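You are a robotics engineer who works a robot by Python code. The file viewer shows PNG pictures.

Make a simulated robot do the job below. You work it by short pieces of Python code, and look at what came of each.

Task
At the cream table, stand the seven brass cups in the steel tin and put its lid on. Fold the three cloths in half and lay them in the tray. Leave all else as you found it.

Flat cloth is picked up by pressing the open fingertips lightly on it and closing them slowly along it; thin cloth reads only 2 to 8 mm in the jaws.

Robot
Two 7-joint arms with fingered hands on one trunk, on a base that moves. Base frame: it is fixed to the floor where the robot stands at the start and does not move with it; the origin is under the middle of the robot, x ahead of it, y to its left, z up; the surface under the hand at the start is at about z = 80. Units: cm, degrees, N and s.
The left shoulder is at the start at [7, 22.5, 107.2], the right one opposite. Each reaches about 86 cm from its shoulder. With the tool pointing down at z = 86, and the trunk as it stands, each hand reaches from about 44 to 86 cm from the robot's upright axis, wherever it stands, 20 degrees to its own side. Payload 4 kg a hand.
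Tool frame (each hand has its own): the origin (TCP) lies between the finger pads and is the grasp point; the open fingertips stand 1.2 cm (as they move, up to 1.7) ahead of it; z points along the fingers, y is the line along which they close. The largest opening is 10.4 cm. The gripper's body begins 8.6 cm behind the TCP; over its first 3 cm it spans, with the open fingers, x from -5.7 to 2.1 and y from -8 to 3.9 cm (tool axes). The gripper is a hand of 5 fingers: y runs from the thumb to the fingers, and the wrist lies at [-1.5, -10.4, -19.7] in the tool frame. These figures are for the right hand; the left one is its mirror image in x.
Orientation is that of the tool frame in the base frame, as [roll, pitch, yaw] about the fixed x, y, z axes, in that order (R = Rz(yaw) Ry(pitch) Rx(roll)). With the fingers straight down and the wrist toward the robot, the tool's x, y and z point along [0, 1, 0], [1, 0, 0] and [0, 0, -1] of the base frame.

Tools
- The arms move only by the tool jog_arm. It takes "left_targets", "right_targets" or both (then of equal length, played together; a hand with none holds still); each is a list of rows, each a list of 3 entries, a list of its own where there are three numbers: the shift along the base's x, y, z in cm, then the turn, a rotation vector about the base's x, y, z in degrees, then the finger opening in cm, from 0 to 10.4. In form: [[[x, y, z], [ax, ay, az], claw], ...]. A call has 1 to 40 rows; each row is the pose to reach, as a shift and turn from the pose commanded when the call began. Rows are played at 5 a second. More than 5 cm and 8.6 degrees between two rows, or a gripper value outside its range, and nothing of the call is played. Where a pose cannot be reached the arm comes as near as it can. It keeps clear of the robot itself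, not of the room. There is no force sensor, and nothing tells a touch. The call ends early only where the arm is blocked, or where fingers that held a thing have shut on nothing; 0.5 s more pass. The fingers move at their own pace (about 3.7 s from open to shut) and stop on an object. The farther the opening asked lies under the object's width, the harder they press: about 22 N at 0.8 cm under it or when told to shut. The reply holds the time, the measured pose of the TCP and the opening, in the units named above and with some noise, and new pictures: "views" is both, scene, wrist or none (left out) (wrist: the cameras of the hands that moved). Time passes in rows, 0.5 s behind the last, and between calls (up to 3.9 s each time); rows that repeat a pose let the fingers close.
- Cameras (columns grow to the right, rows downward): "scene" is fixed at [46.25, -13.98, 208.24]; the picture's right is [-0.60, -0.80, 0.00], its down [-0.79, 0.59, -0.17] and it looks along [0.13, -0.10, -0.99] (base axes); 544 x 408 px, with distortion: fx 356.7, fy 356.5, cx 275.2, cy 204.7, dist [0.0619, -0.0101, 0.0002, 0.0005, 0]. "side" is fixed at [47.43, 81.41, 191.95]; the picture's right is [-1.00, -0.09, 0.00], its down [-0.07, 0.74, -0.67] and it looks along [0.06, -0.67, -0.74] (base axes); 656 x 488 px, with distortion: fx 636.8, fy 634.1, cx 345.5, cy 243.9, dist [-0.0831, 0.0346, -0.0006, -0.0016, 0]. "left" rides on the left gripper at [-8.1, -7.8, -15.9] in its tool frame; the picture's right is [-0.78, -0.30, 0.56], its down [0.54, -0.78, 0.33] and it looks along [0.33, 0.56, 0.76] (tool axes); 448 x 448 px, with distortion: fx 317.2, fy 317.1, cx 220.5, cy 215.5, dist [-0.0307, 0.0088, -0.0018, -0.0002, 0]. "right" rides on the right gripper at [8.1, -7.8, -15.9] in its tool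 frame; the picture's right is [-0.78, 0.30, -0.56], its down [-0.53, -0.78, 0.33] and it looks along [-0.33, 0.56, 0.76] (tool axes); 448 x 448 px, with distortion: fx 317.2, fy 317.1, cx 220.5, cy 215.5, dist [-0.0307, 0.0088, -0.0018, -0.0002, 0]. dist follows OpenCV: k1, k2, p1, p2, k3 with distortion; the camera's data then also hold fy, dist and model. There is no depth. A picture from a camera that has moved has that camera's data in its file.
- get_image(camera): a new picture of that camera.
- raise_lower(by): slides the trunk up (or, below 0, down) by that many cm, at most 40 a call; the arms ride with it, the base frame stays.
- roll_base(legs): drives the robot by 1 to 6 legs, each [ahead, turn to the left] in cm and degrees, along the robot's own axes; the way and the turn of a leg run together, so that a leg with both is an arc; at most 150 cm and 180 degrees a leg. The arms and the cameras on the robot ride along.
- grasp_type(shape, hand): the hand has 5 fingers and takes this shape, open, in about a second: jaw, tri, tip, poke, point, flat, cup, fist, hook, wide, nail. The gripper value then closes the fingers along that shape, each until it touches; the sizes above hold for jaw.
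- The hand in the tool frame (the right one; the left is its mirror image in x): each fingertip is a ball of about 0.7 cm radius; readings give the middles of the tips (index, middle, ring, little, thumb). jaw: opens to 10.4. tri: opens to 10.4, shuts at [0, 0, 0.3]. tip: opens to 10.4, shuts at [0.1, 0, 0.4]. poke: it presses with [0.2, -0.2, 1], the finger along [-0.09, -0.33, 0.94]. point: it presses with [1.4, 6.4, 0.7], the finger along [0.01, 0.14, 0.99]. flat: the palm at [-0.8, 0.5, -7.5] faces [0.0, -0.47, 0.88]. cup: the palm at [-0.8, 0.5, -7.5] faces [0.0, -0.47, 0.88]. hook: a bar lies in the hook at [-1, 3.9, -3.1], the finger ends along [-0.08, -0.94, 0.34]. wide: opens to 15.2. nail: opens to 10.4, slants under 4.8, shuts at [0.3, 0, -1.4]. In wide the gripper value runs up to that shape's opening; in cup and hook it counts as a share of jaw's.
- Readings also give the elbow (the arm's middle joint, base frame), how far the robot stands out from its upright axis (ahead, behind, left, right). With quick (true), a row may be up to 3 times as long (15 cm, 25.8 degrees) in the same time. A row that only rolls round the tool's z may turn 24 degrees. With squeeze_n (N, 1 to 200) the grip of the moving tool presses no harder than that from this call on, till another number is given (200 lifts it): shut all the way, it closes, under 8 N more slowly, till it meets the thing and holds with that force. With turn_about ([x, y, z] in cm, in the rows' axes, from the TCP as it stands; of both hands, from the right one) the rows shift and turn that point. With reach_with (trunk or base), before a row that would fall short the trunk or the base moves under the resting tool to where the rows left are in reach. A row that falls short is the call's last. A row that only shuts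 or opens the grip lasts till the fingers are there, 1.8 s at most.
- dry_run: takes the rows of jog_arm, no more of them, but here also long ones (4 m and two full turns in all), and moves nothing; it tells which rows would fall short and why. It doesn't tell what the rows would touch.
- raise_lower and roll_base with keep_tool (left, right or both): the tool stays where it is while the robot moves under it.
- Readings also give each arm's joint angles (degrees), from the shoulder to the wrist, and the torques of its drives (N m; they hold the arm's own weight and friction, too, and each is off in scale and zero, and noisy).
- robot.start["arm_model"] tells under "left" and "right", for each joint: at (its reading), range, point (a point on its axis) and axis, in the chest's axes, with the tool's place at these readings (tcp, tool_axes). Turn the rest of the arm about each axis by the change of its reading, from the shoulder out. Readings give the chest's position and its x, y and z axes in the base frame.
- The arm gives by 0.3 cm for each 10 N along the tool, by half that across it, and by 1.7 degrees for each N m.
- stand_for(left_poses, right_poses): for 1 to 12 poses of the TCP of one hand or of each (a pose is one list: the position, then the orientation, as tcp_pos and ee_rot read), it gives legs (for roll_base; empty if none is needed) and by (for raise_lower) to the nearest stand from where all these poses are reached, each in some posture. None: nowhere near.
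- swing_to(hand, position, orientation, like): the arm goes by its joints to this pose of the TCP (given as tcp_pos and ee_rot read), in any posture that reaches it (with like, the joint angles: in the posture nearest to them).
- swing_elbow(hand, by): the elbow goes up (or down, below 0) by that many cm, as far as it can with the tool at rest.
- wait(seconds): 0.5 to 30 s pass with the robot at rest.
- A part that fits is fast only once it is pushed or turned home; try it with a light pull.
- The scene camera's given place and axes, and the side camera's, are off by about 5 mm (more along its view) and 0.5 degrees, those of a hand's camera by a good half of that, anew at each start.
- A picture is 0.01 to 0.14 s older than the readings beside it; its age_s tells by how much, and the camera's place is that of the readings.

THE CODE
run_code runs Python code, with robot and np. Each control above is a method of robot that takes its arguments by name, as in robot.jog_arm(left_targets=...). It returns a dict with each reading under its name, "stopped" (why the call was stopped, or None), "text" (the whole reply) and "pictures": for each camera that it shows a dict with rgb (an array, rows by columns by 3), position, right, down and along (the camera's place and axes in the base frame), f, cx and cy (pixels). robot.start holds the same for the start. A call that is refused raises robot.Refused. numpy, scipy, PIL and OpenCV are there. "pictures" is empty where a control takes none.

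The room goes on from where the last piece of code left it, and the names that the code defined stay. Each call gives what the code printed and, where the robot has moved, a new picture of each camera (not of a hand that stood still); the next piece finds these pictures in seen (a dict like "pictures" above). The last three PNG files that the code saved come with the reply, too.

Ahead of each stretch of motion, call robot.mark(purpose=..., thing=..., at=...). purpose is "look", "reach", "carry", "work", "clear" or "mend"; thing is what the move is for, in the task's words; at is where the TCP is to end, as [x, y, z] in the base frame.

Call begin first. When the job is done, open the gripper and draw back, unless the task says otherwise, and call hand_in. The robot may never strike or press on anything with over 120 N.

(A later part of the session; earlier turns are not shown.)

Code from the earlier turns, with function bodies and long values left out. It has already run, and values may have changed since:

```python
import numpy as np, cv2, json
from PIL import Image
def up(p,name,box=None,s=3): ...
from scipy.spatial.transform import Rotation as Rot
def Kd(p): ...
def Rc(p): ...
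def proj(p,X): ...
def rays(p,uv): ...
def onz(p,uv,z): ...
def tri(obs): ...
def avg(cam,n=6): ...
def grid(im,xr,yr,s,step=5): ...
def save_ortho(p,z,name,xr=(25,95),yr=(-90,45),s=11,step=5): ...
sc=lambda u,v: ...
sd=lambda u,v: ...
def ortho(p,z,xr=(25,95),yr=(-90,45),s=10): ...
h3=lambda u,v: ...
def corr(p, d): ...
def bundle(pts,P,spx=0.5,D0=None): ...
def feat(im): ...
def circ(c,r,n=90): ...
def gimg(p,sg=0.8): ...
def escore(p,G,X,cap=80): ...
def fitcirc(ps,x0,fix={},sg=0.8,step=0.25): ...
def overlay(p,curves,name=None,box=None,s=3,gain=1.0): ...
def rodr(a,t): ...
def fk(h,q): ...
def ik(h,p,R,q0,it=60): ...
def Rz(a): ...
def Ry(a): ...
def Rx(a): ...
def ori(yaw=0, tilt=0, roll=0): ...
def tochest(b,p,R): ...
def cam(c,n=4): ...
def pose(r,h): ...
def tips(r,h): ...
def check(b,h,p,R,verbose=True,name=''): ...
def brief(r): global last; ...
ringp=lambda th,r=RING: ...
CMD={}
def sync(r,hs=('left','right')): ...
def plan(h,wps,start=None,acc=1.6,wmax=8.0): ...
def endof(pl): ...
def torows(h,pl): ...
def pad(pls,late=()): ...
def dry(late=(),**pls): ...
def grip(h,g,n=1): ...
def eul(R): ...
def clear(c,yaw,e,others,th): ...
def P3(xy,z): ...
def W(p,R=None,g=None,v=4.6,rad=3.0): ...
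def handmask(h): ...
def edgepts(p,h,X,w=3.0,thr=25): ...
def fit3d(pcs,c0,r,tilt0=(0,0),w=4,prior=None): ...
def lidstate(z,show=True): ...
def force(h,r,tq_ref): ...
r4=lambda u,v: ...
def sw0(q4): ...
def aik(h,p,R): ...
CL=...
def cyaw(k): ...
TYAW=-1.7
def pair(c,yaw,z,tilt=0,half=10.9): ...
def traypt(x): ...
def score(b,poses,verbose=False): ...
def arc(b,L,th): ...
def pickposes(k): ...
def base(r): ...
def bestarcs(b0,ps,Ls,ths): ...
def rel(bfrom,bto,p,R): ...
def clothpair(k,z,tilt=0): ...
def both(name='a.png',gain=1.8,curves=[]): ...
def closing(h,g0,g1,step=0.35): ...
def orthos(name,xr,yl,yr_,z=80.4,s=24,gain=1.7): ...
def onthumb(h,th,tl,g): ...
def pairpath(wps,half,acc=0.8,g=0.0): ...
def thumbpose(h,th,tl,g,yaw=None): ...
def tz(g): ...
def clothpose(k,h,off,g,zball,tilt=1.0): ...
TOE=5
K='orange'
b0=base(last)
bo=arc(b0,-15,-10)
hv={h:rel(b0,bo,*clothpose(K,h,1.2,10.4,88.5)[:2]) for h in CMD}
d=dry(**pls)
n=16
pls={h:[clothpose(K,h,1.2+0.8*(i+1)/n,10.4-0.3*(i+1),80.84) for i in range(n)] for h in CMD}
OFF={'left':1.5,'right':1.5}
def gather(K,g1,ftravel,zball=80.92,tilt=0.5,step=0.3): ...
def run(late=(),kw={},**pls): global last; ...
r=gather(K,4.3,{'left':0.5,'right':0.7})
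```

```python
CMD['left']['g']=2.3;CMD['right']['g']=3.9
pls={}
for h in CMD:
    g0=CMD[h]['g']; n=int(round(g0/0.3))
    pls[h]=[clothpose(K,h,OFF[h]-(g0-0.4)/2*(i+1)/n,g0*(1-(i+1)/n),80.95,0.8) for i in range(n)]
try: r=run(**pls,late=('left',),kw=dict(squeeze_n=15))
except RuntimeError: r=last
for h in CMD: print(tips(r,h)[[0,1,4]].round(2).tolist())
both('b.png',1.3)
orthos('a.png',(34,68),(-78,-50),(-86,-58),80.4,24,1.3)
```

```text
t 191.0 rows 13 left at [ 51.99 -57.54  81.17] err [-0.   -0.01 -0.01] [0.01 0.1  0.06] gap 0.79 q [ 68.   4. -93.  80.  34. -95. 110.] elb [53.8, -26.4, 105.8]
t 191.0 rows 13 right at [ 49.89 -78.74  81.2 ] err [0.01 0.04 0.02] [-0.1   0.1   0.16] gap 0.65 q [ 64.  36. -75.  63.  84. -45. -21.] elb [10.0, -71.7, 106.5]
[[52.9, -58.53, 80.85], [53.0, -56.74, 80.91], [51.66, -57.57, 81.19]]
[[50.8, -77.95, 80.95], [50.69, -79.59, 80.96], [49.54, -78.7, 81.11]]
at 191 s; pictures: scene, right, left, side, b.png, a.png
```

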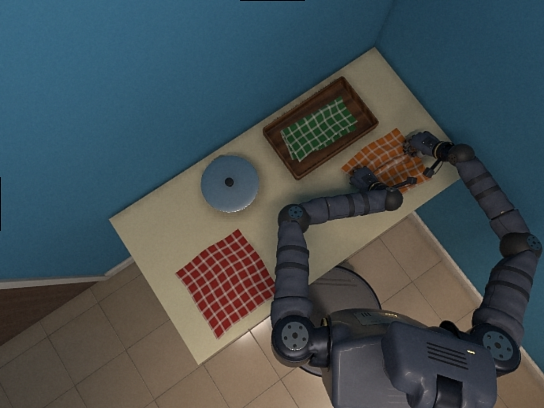

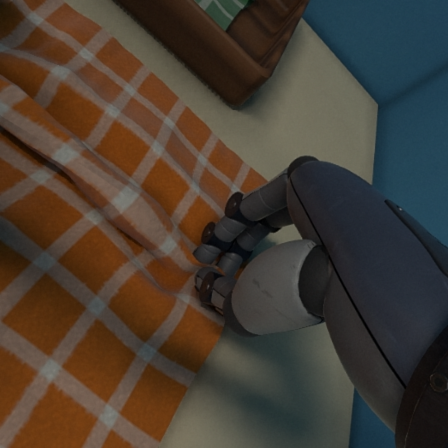

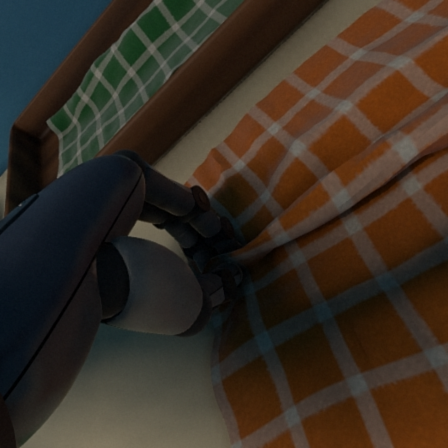

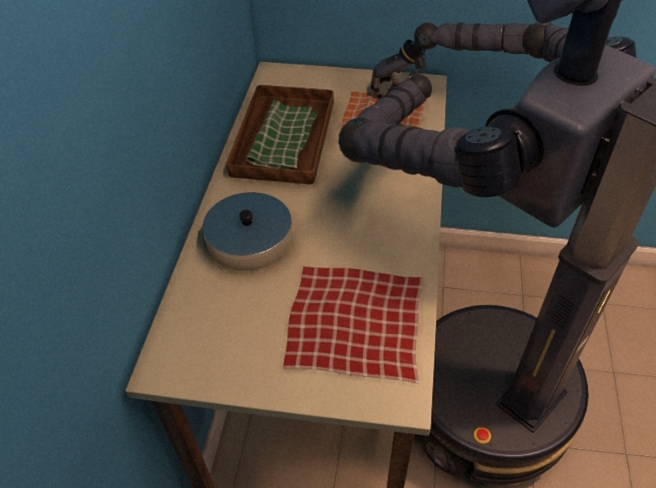

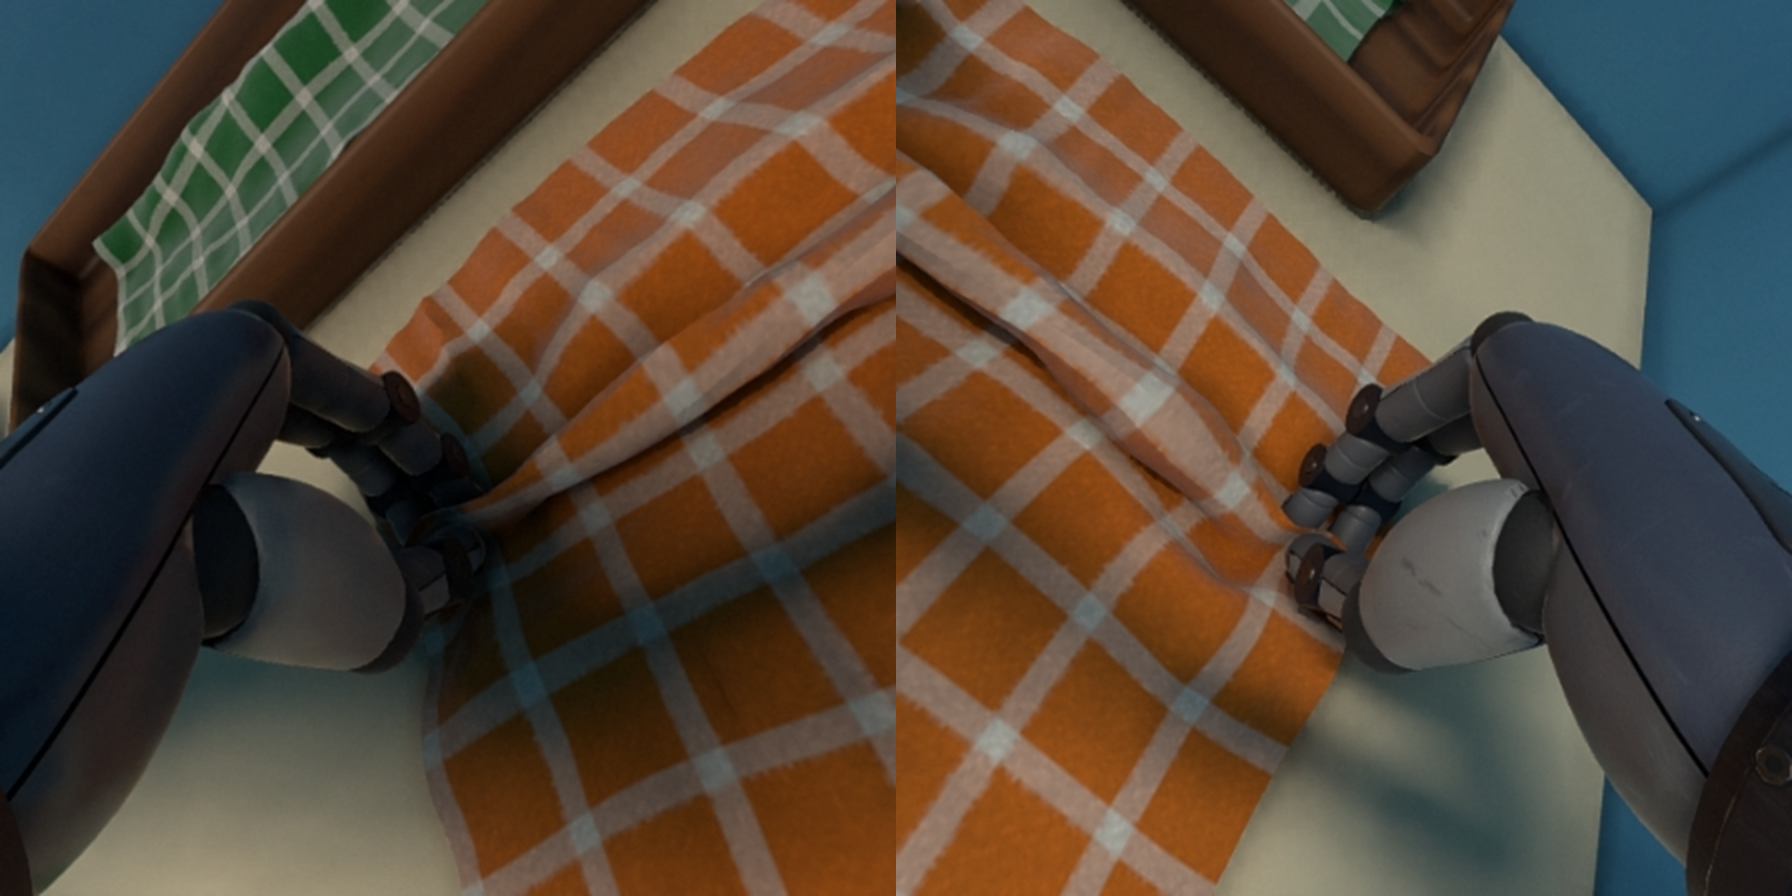

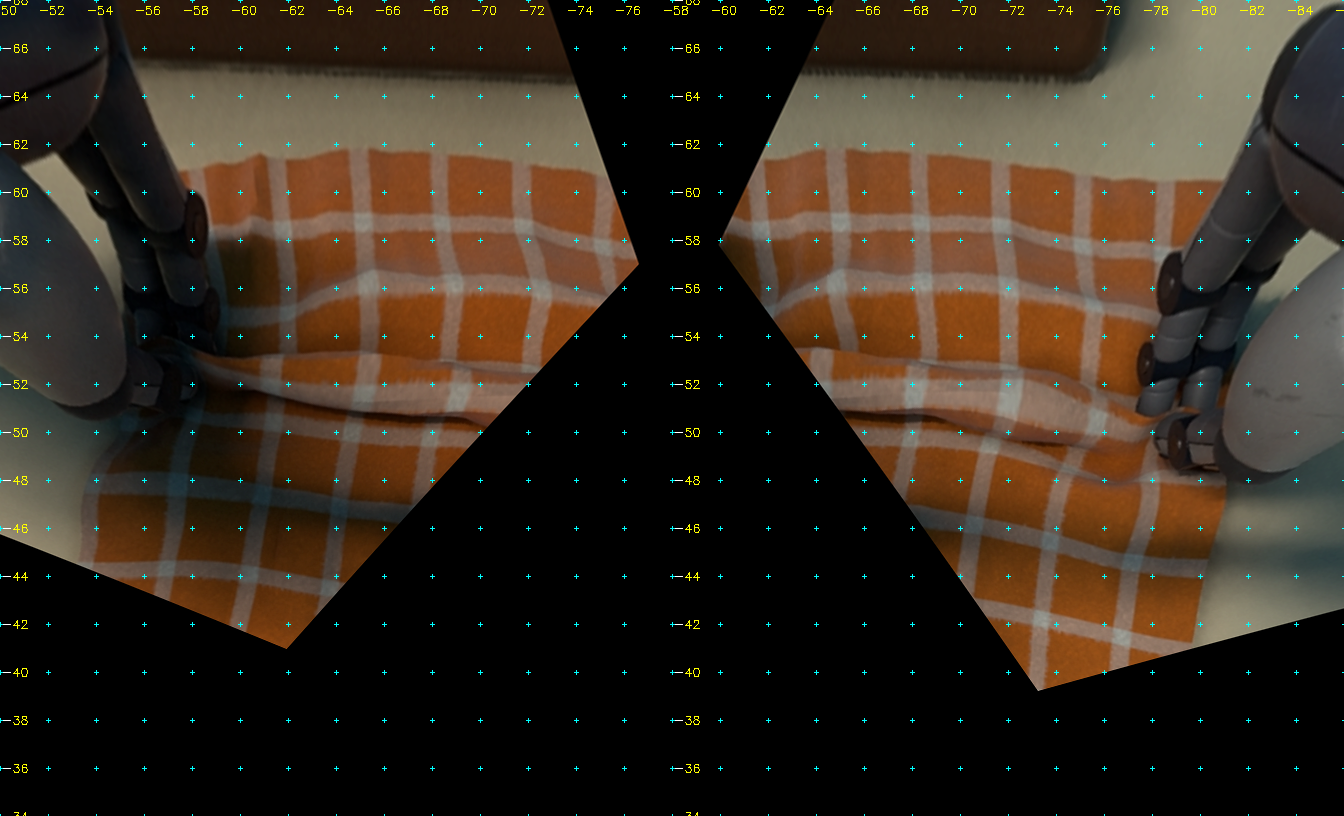

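```python
print(CMD, base(last))
```

```text
{'left': {'p': array([ 51.99, -57.53,  81.18]), 'R': array([[ 0.15,  0.99,  0.01],
       [ 0.99, -0.15, -0.  ],
       [ 0.  ,  0.01, -1.  ]]), 'g': 0.0}, 'right': {'p': array([ 49.88, -78.78,  81.18]), 'R': array([[-0.03,  1.  ,  0.01],
       [ 1.  ,  0.03,  0.  ],
       [ 0.  ,  0.01, -1.  ]]), 'g': 0.0}} (10.28, -20.17, -39.281746945077195, 10.959999999999994)
at 191 s; pictures: none, as the robot has not moved
```

```python
cen=(CMD['left']['p'][:2]+CMD['right']['p'][:2])/2
d=CMD['left']['p']-CMD['right']['p']; yw=np.degrees(np.arctan2(-d[0],d[1])); print(cen,yw,cyaw('orange'))
half=10.68
tp=pair(cen+[0.3,0],yw,97,0,half)
pl={h:plan(h,[W(*tp[h],g=0,v=1.4)],acc=0.5) for h in CMD}
print(dry(**pl))
robot.mark(purpose='work',thing='orange cloth',at=list(tp['right'][0]))
r=run(**pl)
both('a.png',1.7)
p=cam('side',2); Image.fromarray(p['rgb']).resize((1312,976),Image.LANCZOS).save('b.png')
```

```text
[ 50.94 -68.15] -5.664857396392596 -3.358576284848346
dry: every row is in reach
left fingertips at the last pose, as now bent (base frame): [[53.2, -58.5, 96.7], [53.3, -56.8, 96.7], [52.3, -55.0, 103.5], [52.5, -53.8, 104.0], [52.1, -57.6, 97.0]]
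right fingertips at the last pose, as now bent (base frame): [[51.1, -78.0, 96.7], [51.0, -79.7, 96.8], [49.5, -81.3, 103.5], [49.5, -82.5, 104.0], [49.8, -78.7, 96.9]]
{'stopped': None, 'text': 'every row is in reach\nleft fingertips at the last pose, as now bent (base frame): [[53.2, -58.5, 96.7], [53.3, -56.8, 96.7], [52.3, -55.0, 103.5], [52.5, -53.8, 104.0], [52.1, -57.6, 97.0]]\nright fingertips at the last pose, as now bent (base frame): [[51.1, -78.0, 96.7], [51.0, -79.7, 96.8], [49.5, -81.3, 103.5], [49.5, -82.5, 104.0], [49.8, -78.7, 96.9]]', 'every row is in reach': '', 'left fingertips at the last pose, as now bent (base frame)': [[53.2, -58.5, 96.7], [53.3, -56.8, 96.7], [52.3, -55.0, 103.5], [52.5, -53.8, 104.0], [52.1, -57.6, 97.0]], 'right fingertips at the last pose, as now bent (base frame)': [[51.1, -78.0, 96.7], [51.0, -79.7, 96.8], [49.5, -81.3, 103.5], [49.5, -82.5, 104.0], [49.8, -78.7, 96.9]], 'pictures': {}}
t 194.2 rows 13 left at [ 52.28 -57.48  96.95] err [-0.01  0.04 -0.05] [0.12 0.08 0.06] gap 0.78 q [  85.    7.  -87.   89.   50. -104.  105.] elb [56.6, -26.6, 115.6]
t 194.2 rows 13 right at [ 50.18 -78.74  96.98] err [-0.    0.04 -0.02] [-0.2   0.   -0.14] gap 0.56 q [ 78.  39. -73.  72.  83. -60.  -8.] elb [9.5, -73.7, 113.4]
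at 195 s; pictures: scene, right, left, side, a.png, b.png
```

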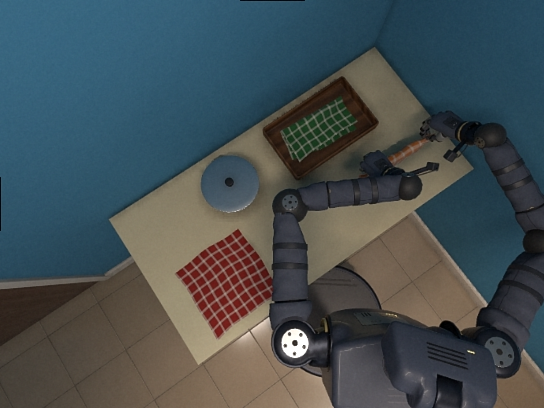

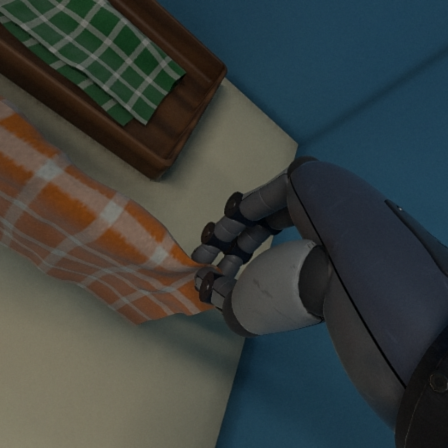

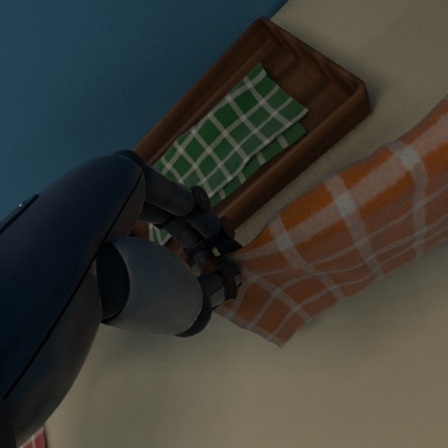

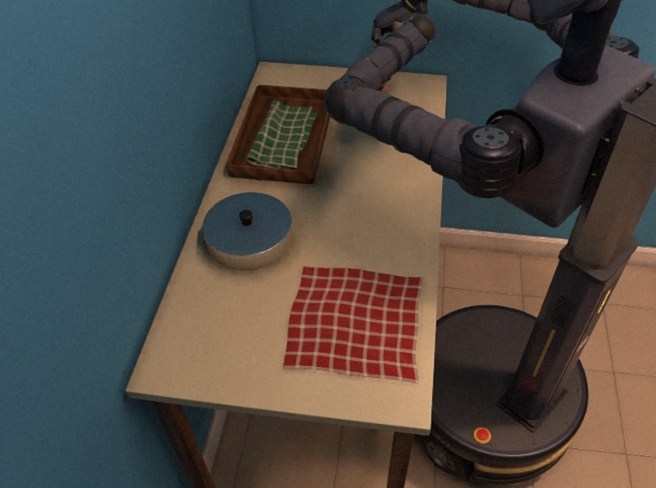

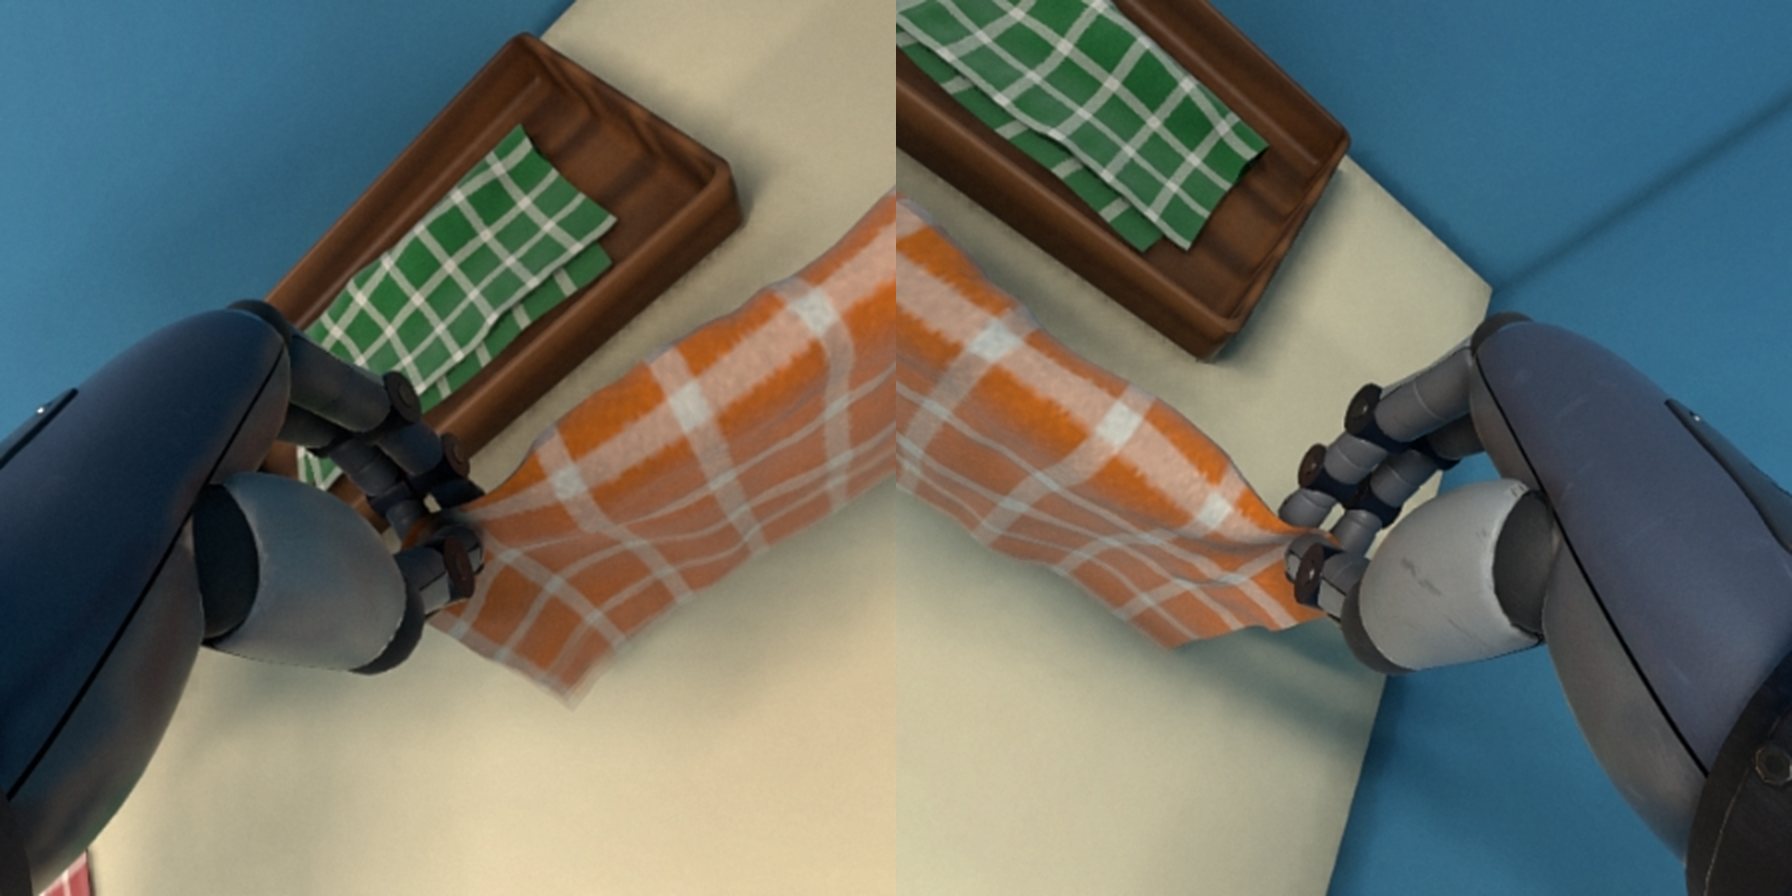

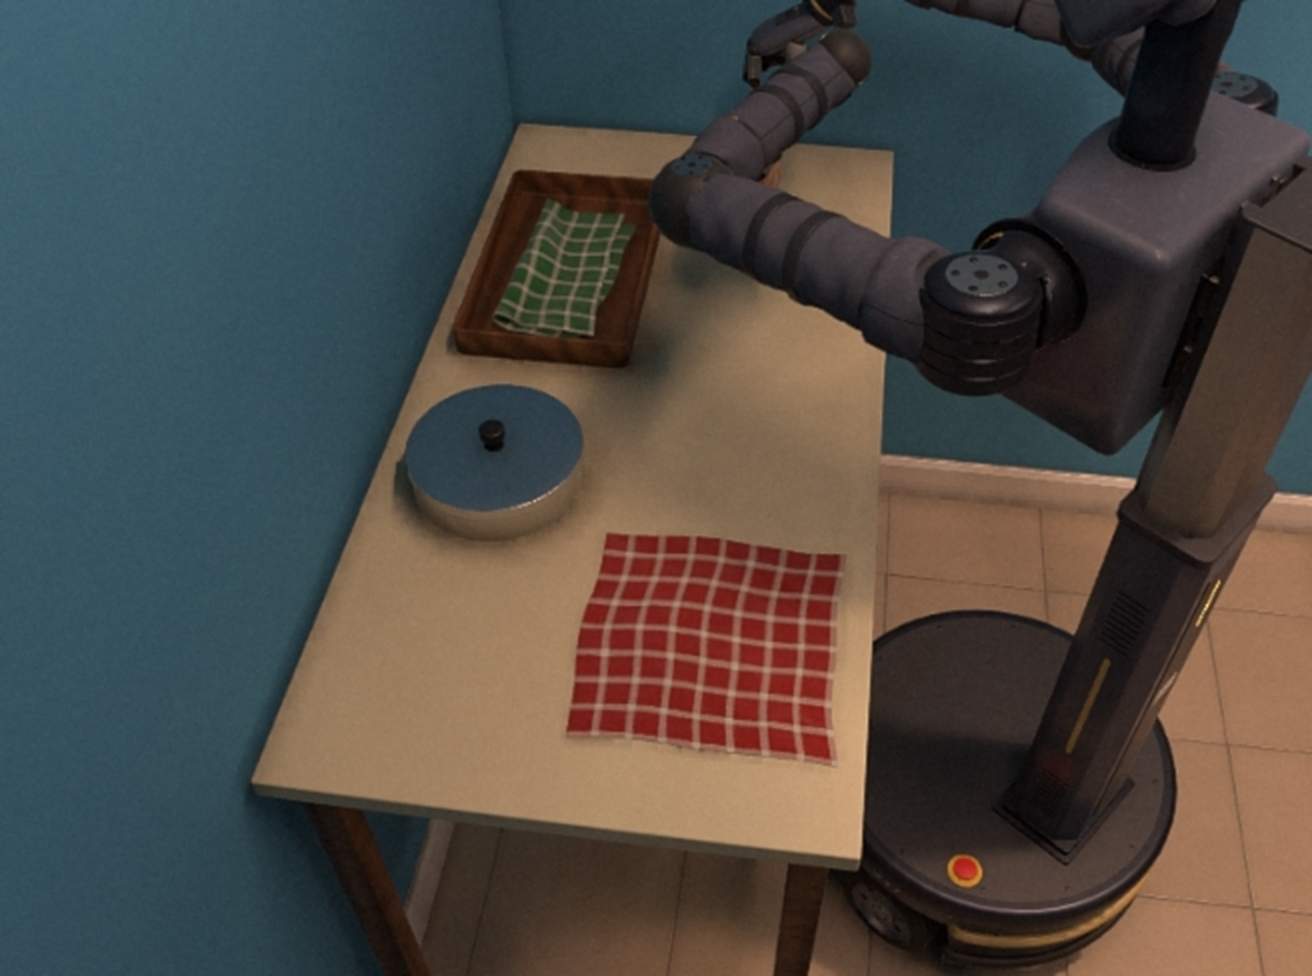

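```python
b0=base(last)
for L,th in [(15,10),(14,9),(13,8),(15,8)]:
    b1=arc(b0,L,th); 
    ps={h:rel(b1,b0,CMD[h]['p'],CMD[h]['R']) for h in CMD}
    lay=[pair(traypt(x),TYAW,z,0,half) for x,z in [(64,96.5),(66,94.5),(72,92.5),(76,89),(80,85.5),(81,84.5),(82,92)]]
    print(L,th,np.round(b1,1),{h:ps[h][0].round(1).tolist() for h in ps},round(score(b1,lay)))
```

```text
15 10 [ 22.7 -28.6 -29.3  10.9] {'left': [70.5, -58.1, 97.0], 'right': [72.1, -79.4, 97.0]} 15
14 9 [ 21.8 -28.1 -30.3  10.9] {'left': [69.1, -58.5, 97.0], 'right': [70.4, -79.8, 97.0]} 17
13 8 [ 20.9 -27.7 -31.3  10.9] {'left': [67.7, -58.8, 97.0], 'right': [68.6, -80.2, 97.0]} 18
15 8 [ 22.5 -28.8 -31.3  10.9] {'left': [69.3, -60.0, 97.0], 'right': [70.2, -81.3, 97.0]} 16
at 195 s; pictures: none, as the robot has not moved
```

```python
lay=[pair(traypt(x),TYAW,z,0,half) for x,z in [(64,96.5),(66,94.5),(72,92.5),(76,89),(80,85.5),(81,84.5),(82,92)]]
for L in (8,10,12,14,16):
  for th in (-2,2,6,10):
    b1=arc(b0,L,th); 
    ps={h:rel(b1,b0,CMD[h]['p'],CMD[h]['R']) for h in CMD}
    pre={h:rel(b0,b1,*pair(traypt(63),TYAW,97,0,half)[h]) for h in CMD}
    print(L,th,np.round(b1,1),{h:ps[h][0].round(1).tolist()[:2] for h in ps},round(score(b1,lay)),'pre',{h:pre[h][0].round(1).tolist()[:2] for h in ps})
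```

```text
8 -2 [ 16.4 -25.3 -41.3  10.9] {'left': [57.1, -64.1], 'right': [54.2, -85.3]} -15 pre {'left': [57.9, -40.0], 'right': [58.1, -61.3]}
8 2 [ 16.6 -25.1 -37.3  10.9] {'left': [59.9, -61.0], 'right': [58.5, -82.3]} -14 pre {'left': [56.3, -43.5], 'right': [54.9, -64.8]}
8 6 [ 16.7 -24.9 -33.3  10.9] {'left': [62.4, -57.7], 'right': [62.5, -79.0]} -12 pre {'left': [54.3, -46.8], 'right': [51.5, -68.0]}
8 10 [ 16.9 -24.7 -29.3  10.9] {'left': [64.7, -54.2], 'right': [66.4, -75.5]} -10 pre {'left': [52.2, -50.0], 'right': [47.8, -71.0]}
10 -2 [ 17.9 -26.6 -41.3  10.9] {'left': [58.6, -65.4], 'right': [55.7, -86.6]} -13 pre {'left': [56.4, -38.8], 'right': [56.5, -60.1]}
10 2 [ 18.1 -26.3 -37.3  10.9] {'left': [61.4, -62.2], 'right': [60.1, -83.5]} -12 pre {'left': [54.7, -42.2], 'right': [53.4, -63.5]}
10 6 [ 18.3 -26.1 -33.3  10.9] {'left': [64.0, -58.8], 'right': [64.2, -80.2]} 2 pre {'left': [52.9, -45.5], 'right': [50.0, -66.7]}
10 10 [ 18.5 -25.8 -29.3  10.9] {'left': [66.4, -55.3], 'right': [68.0, -76.6]} 13 pre {'left': [50.7, -48.6], 'right': [46.4, -69.6]}
12 -2 [ 19.4 -27.9 -41.3  10.9] {'left': [60.1, -66.7], 'right': [57.3, -87.9]} -12 pre {'left': [54.8, -37.5], 'right': [54.9, -58.9]}
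12 2 [ 19.7 -27.6 -37.3  10.9] {'left': [63.0, -63.5], 'right': [61.6, -84.8]} 4 pre {'left': [53.2, -40.9], 'right': [51.8, -62.2]}
12 6 [ 19.9 -27.2 -33.3  10.9] {'left': [65.6, -60.0], 'right': [65.8, -81.4]} 14 pre {'left': [51.4, -44.1], 'right': [48.5, -65.3]}
12 10 [ 20.2 -26.9 -29.3  10.9] {'left': [68.0, -56.4], 'right': [69.7, -77.7]} 19 pre {'left': [49.3, -47.3], 'right': [45.0, -68.2]}
14 -2 [ 21.  -29.2 -41.3  10.9] {'left': [61.6, -68.0], 'right': [58.8, -89.2]} 5 pre {'left': [53.2, -36.3], 'right': [53.3, -57.6]}
14 2 [ 21.3 -28.8 -37.3  10.9] {'left': [64.6, -64.7], 'right': [63.2, -86.0]} 14 pre {'left': [51.7, -39.6], 'right': [50.3, -60.9]}
14 6 [ 21.6 -28.4 -33.3  10.9] {'left': [67.2, -61.2], 'right': [67.4, -82.6]} 17 pre {'left': [49.9, -42.8], 'right': [47.0, -64.0]}
14 10 [ 21.8 -28.  -29.3  10.9] {'left': [69.7, -57.5], 'right': [71.3, -78.8]} 16 pre {'left': [47.9, -45.9], 'right': [43.5, -66.8]}
16 -2 [ 22.5 -30.5 -41.3  10.9] {'left': [63.2, -69.3], 'right': [60.3, -90.5]} 9 pre {'left': [51.7, -35.0], 'right': [51.8, -56.4]}
16 2 [ 22.8 -30.1 -37.3  10.9] {'left': [66.1, -65.9], 'right': [64.8, -87.3]} 13 pre {'left': [50.2, -38.3], 'right': [48.8, -59.6]}
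16 6 [ 23.2 -29.6 -33.3  10.9] {'left': [68.9, -62.4], 'right': [69.0, -83.8]} 15 pre {'left': [48.4, -41.5], 'right': [45.6, -62.6]}
16 10 [ 23.5 -29.2 -29.3  10.9] {'left': [71.3, -58.7], 'right': [73.0, -80.0]} 14 pre {'left': [46.4, -44.5], 'right': [42.1, -65.4]}
at 195 s; pictures: none, as the robot has not moved
```

```python
cur=[{h:(CMD[h]['p'],CMD[h]['R']) for h in CMD}]
for L,th in [(12,10),(12,8),(11,10),(13,10)]:
    b1=arc(b0,L,th); print(L,th,round(score(b1,cur,True)),round(score(b1,lay)))
```

```text
left 16 [ 100.   -7. -100.  101.   68.  -99.  126.] 44
    right 31 [ 103.   75. -107.  113.   84.  -48.   11.] 39
12 10 16 19
    left 18 [ 104.   -5. -104.  103.   72.  -95.  129.] 43
    right 33 [ 107.   71. -113.  111.   86.  -45.   12.] 39
12 8 17 17
    left 16 [ 100.   -7. -101.  100.   68.  -98.  124.] 44
    right 34 [ 101.   74. -106.  110.   85.  -48.   10.] 40
11 10 16 16
    left 16 [ 100.   -7. -100.  103.   68.  -99.  128.] 43
    right 29 [ 104.   76. -108.  115.   83.  -48.   12.] 38
13 10 16 18
at 195 s; pictures: none, as the robot has not moved
```

```python
robot.mark(purpose='carry',thing='orange cloth',at=list(pair(traypt(80),TYAW,84.5,0,half)['right'][0]))
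r=robot.roll_base(legs=[[12,10]],keep_tool='both'); last=r; sync(r); brief(r); print(base(r), r['stopped'])
for h in CMD: CMD[h]['g']=0.0
print(CMD)
```

```text
t 198.3 stopped None chest [20.14, -26.94, 118.22] hd -29.4
  left [52.19, -57.62, 97.04] [-180.0, -0.1, 79.2] gap 0.78 q [83.2, -5.7, -87.2, 101.1, 51.3, -114.2, 116.5] elb [63.0, -31.2, 114.5]
  right [50.05, -78.82, 96.97] [179.9, -0.2, 89.2] gap 0.56 q [71.4, 74.9, -71.4, 112.6, 80.1, -55.7, 9.9] elb [8.6, -82.2, 115.5]
(20.14, -26.94, -29.392396917619255, 11.019999999999996) None
{'left': {'p': array([ 52.19, -57.62,  97.04]), 'R': array([[ 0.19,  0.98,  0.  ],
       [ 0.98, -0.19,  0.  ],
       [ 0.  , -0.  , -1.  ]]), 'g': 0.0}, 'right': {'p': array([ 50.05, -78.82,  96.97]), 'R': array([[ 0.01,  1.  ,  0.  ],
       [ 1.  , -0.01,  0.  ],
       [ 0.  ,  0.  , -1.  ]]), 'g': 0.0}}
at 198 s; pictures: scene, side
```

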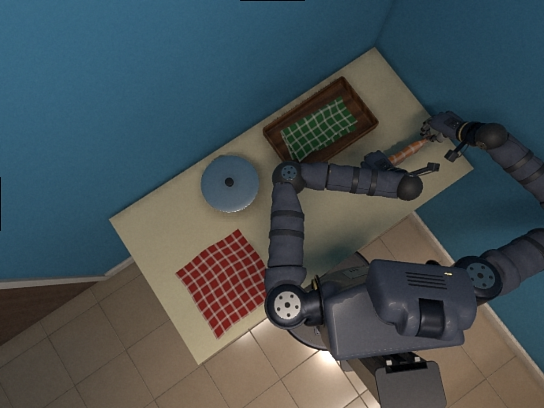

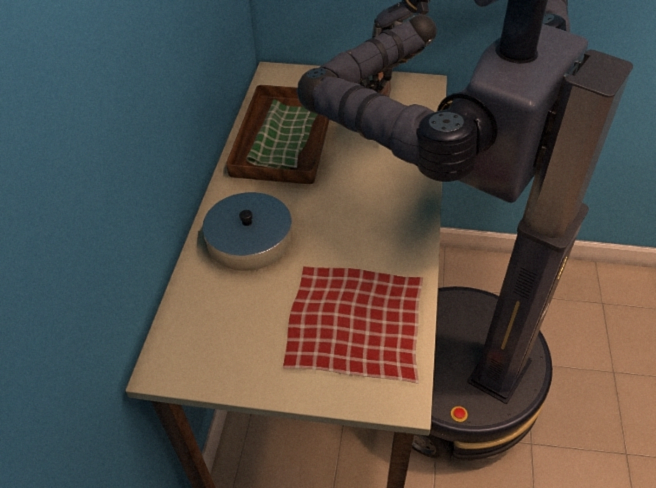

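```python
PT=[0]
pl=pairpath([(traypt(60.5),TYAW,96.4,0,2.4,3),(traypt(65.2),TYAW,94.2,0,1.8,1.5),(traypt(72),TYAW,92.0,0,1.8,2),(traypt(75.5),TYAW,88.8,0,1.4,1)],half)
print(len(pl['left']),dry(**pl)['text'][:200])
r=run(**pl)
both('a.png',1.7)
p=cam('side',2); overlay(p,[],'b.png',(180,30,440,230),4,1.6)
```

```text
dry: every row is in reach
left fingertips at the last pose, as now bent (base frame): [[76.8, -48.1, 88.5], [76.8, -46.4, 88.5], [75.6, -44.6, 95.3], [75.7, -43.4, 95.9], [75.6, -47.2, 88.8]]
right fingertips at the last pose, as now bent (base frame): [[75.9, -67.7, 88.5], [75.8, -69.4, 88.5], [74.9, -71.0, 95.4], [74.9, -72.2, 95.9], [74.8, -68.4, 88.7]]
18 every row is in reach
left fingertips at the last pose, as now bent (base frame): [[76.8, -48.1, 88.5], [76.8, -46.4, 88.5], [75.6, -44.6, 95.3], [75.7, -43.4, 95.9], [75.6, -47.2, 88.8]]
right finger
t 203.3 rows 18 left at [ 75.83 -47.18  88.81] err [0.01 0.   0.01] [0.01 0.1  0.1 ] gap 0.78 q [  91.   25. -108.   98.   51.  -79.  105.] elb [70.0, -15.2, 118.0]
t 203.3 rows 18 right at [ 75.18 -68.54  88.82] err [-0.   -0.    0.02] [ 0.11 -0.09 -0.2 ] gap 0.56 q [ 72.  27. -77.  70.  66. -53.  12.] elb [34.2, -75.6, 109.5]
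at 203 s; pictures: scene, right, left, side, a.png, b.png
```

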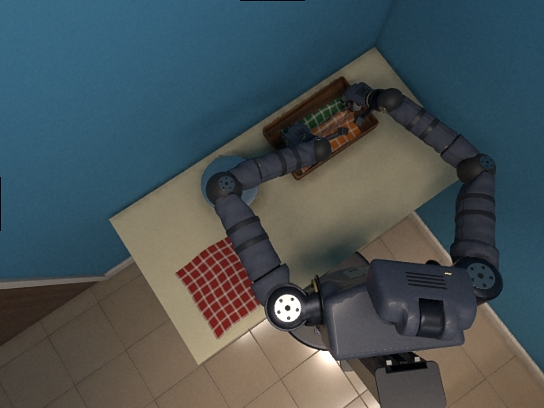

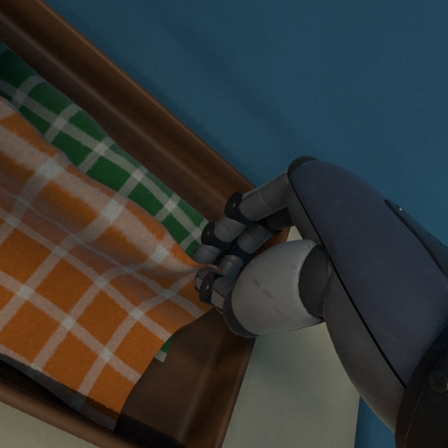

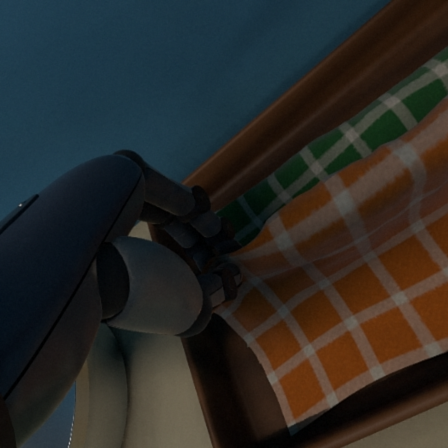

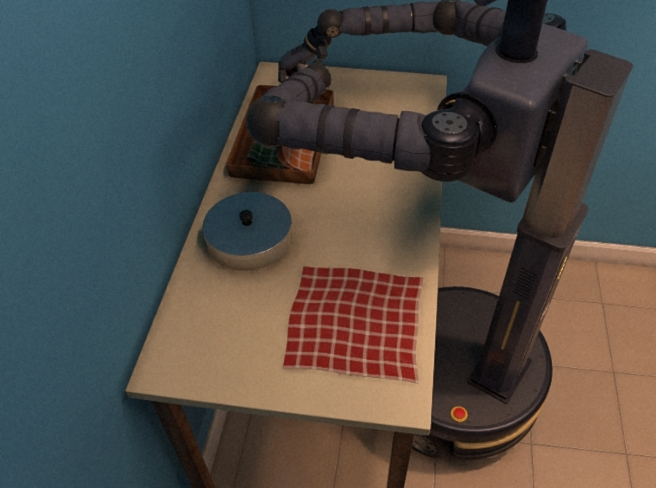

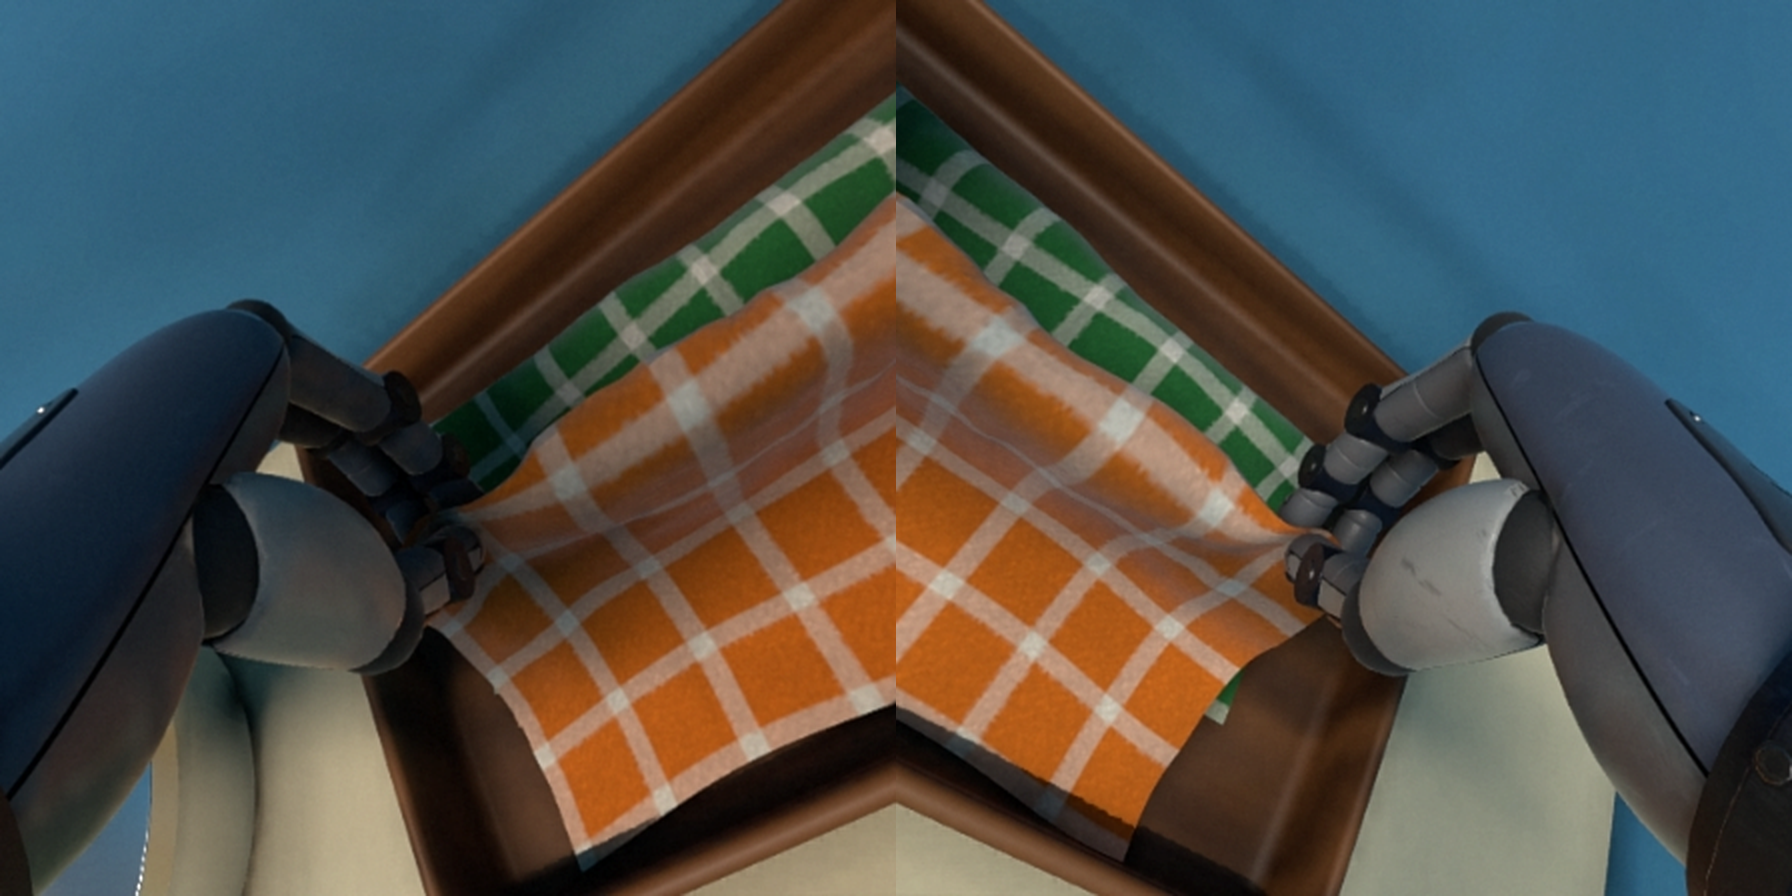

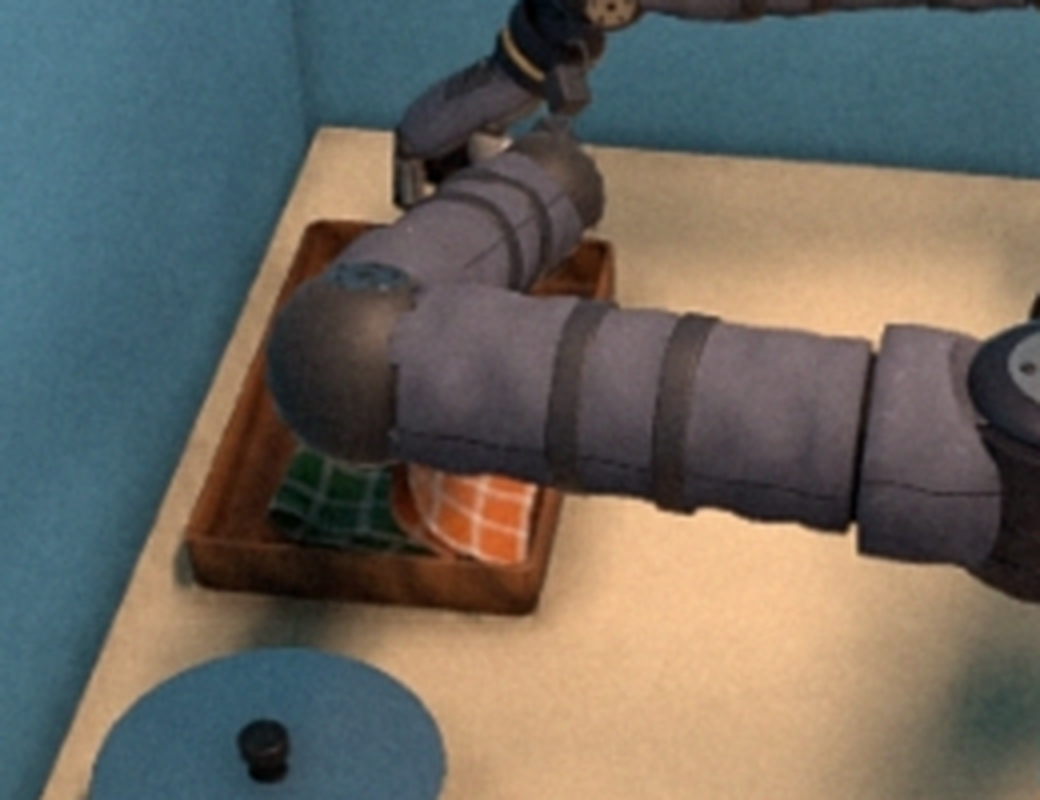

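```python
pl=pairpath([(traypt(79.3),TYAW,85.6,0,1.3,1),(traypt(81.0),TYAW,84.0,0,.8,1)],half)
r=run(**pl)
both('a.png',1.9)
orthos('b.png',(62,90),(-60,-38),(-78,-56),z=81.5,s=24,gain=2.0)
```

```text
t 205.2 rows 7 left at [ 81.37 -47.33  83.97] err [ 0.05  0.02 -0.03] [0.11 0.09 0.1 ] gap 0.78 q [  85.   24. -109.   84.   48.  -70.   99.] elb [69.8, -15.8, 115.0]
t 205.2 rows 7 right at [ 80.74 -68.67  83.97] err [ 0.06  0.03 -0.03] [ 0.1   0.01 -0.2 ] gap 0.56 q [ 70.  12. -75.  45.  71. -46.  -2.] elb [39.6, -69.7, 107.89]
at 205 s; pictures: scene, right, left, side, a.png, b.png
```

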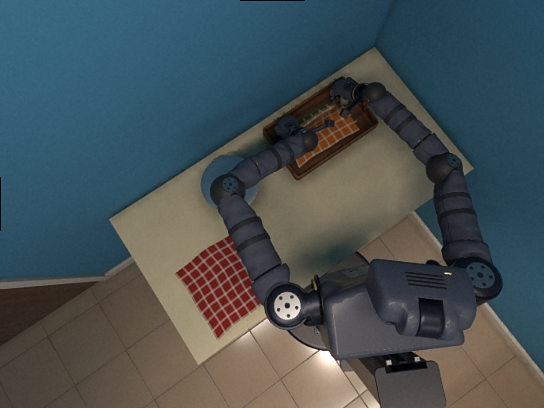

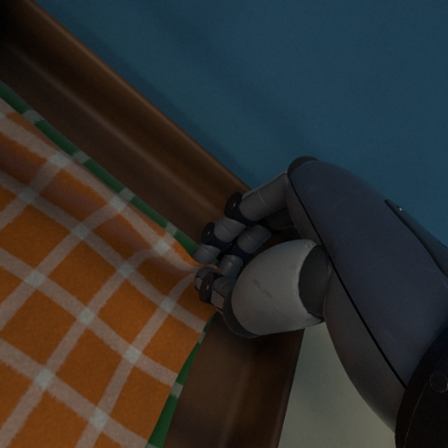

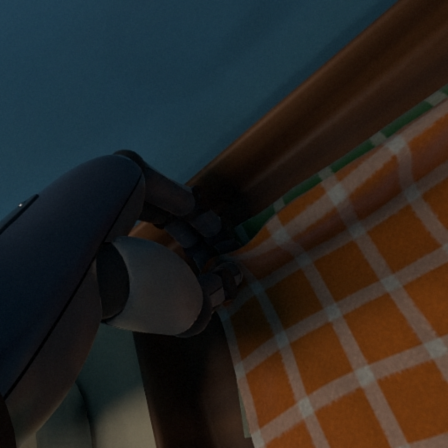

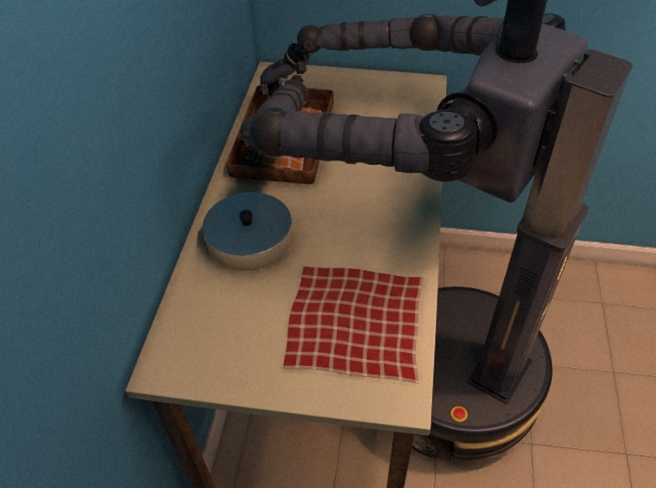

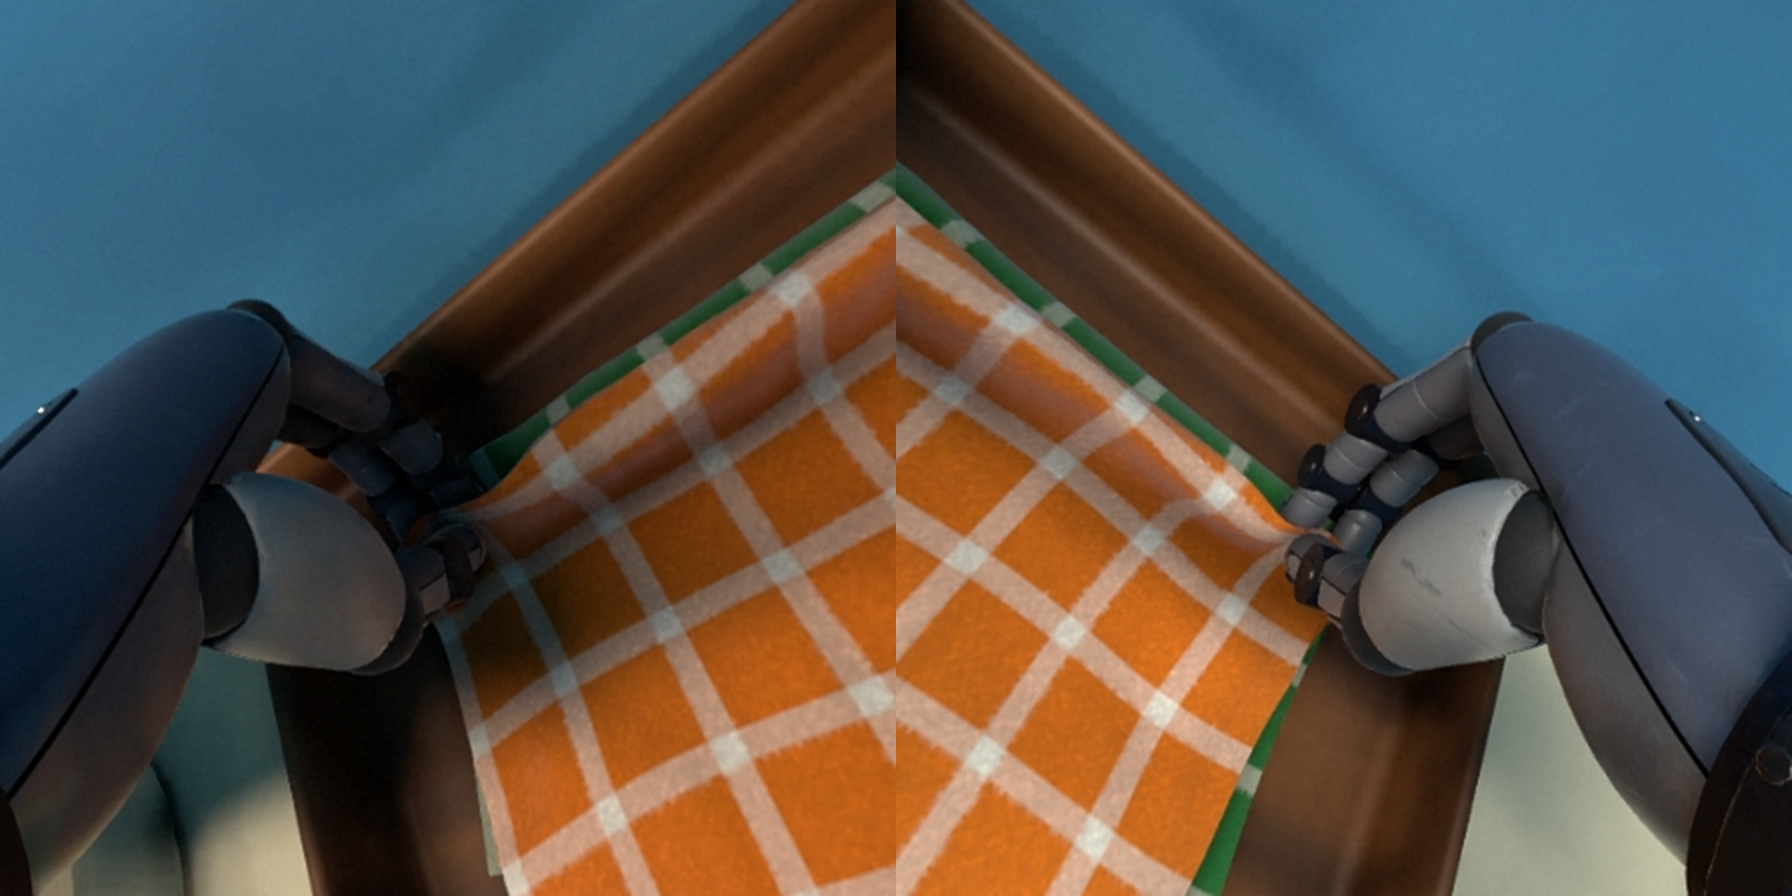

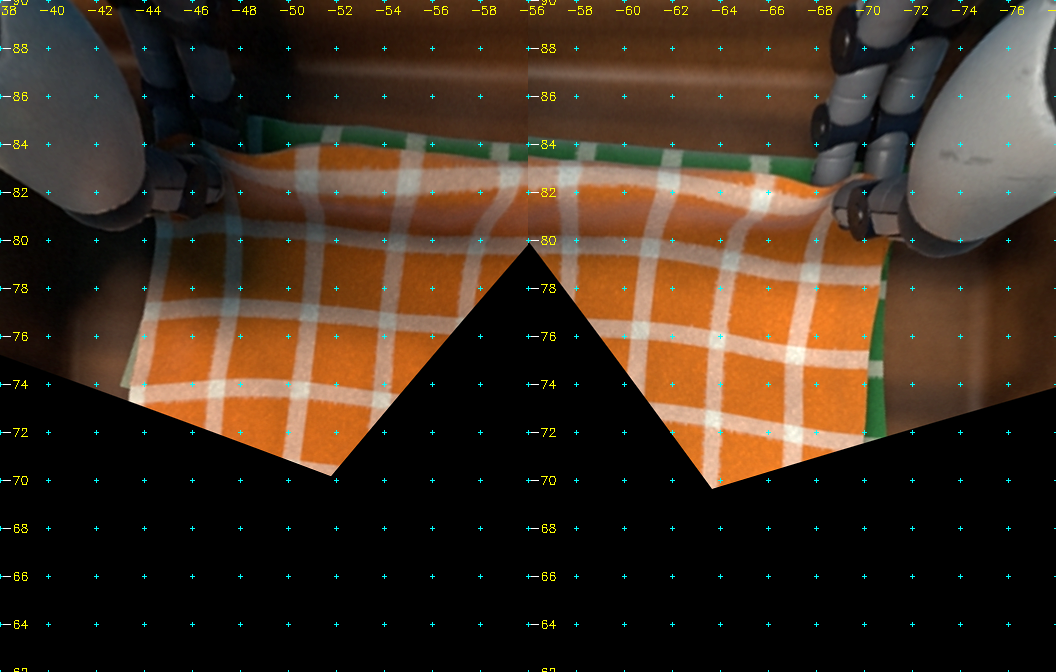

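```python
b0=base(last); print(b0, cyaw('red'), CL['red'])
ps=pickposes('red')
print(bestarcs(b0,ps,[-8,-10,-12,-14,-16,-18,-20,-22],range(24,56,3)))
p=cam('side',3); save_ortho(p,80.4,'a.png',(32,72),(-18,22),24,2)
```

```text
(20.18, -26.92, -29.392396917619255, 11.099999999999994) -2.222693129644379 (array([52.55, 12.9 ]), array([51.7, -9. ]))
[(-8, 45, 17), (-10, 45, 20), (-12, 42, 23), (-14, 42, 25), (-16, 42, 28), (-18, 45, 30), (-20, 45, 32), (-22, 45, 34)]
at 205 s; pictures: a.png
```

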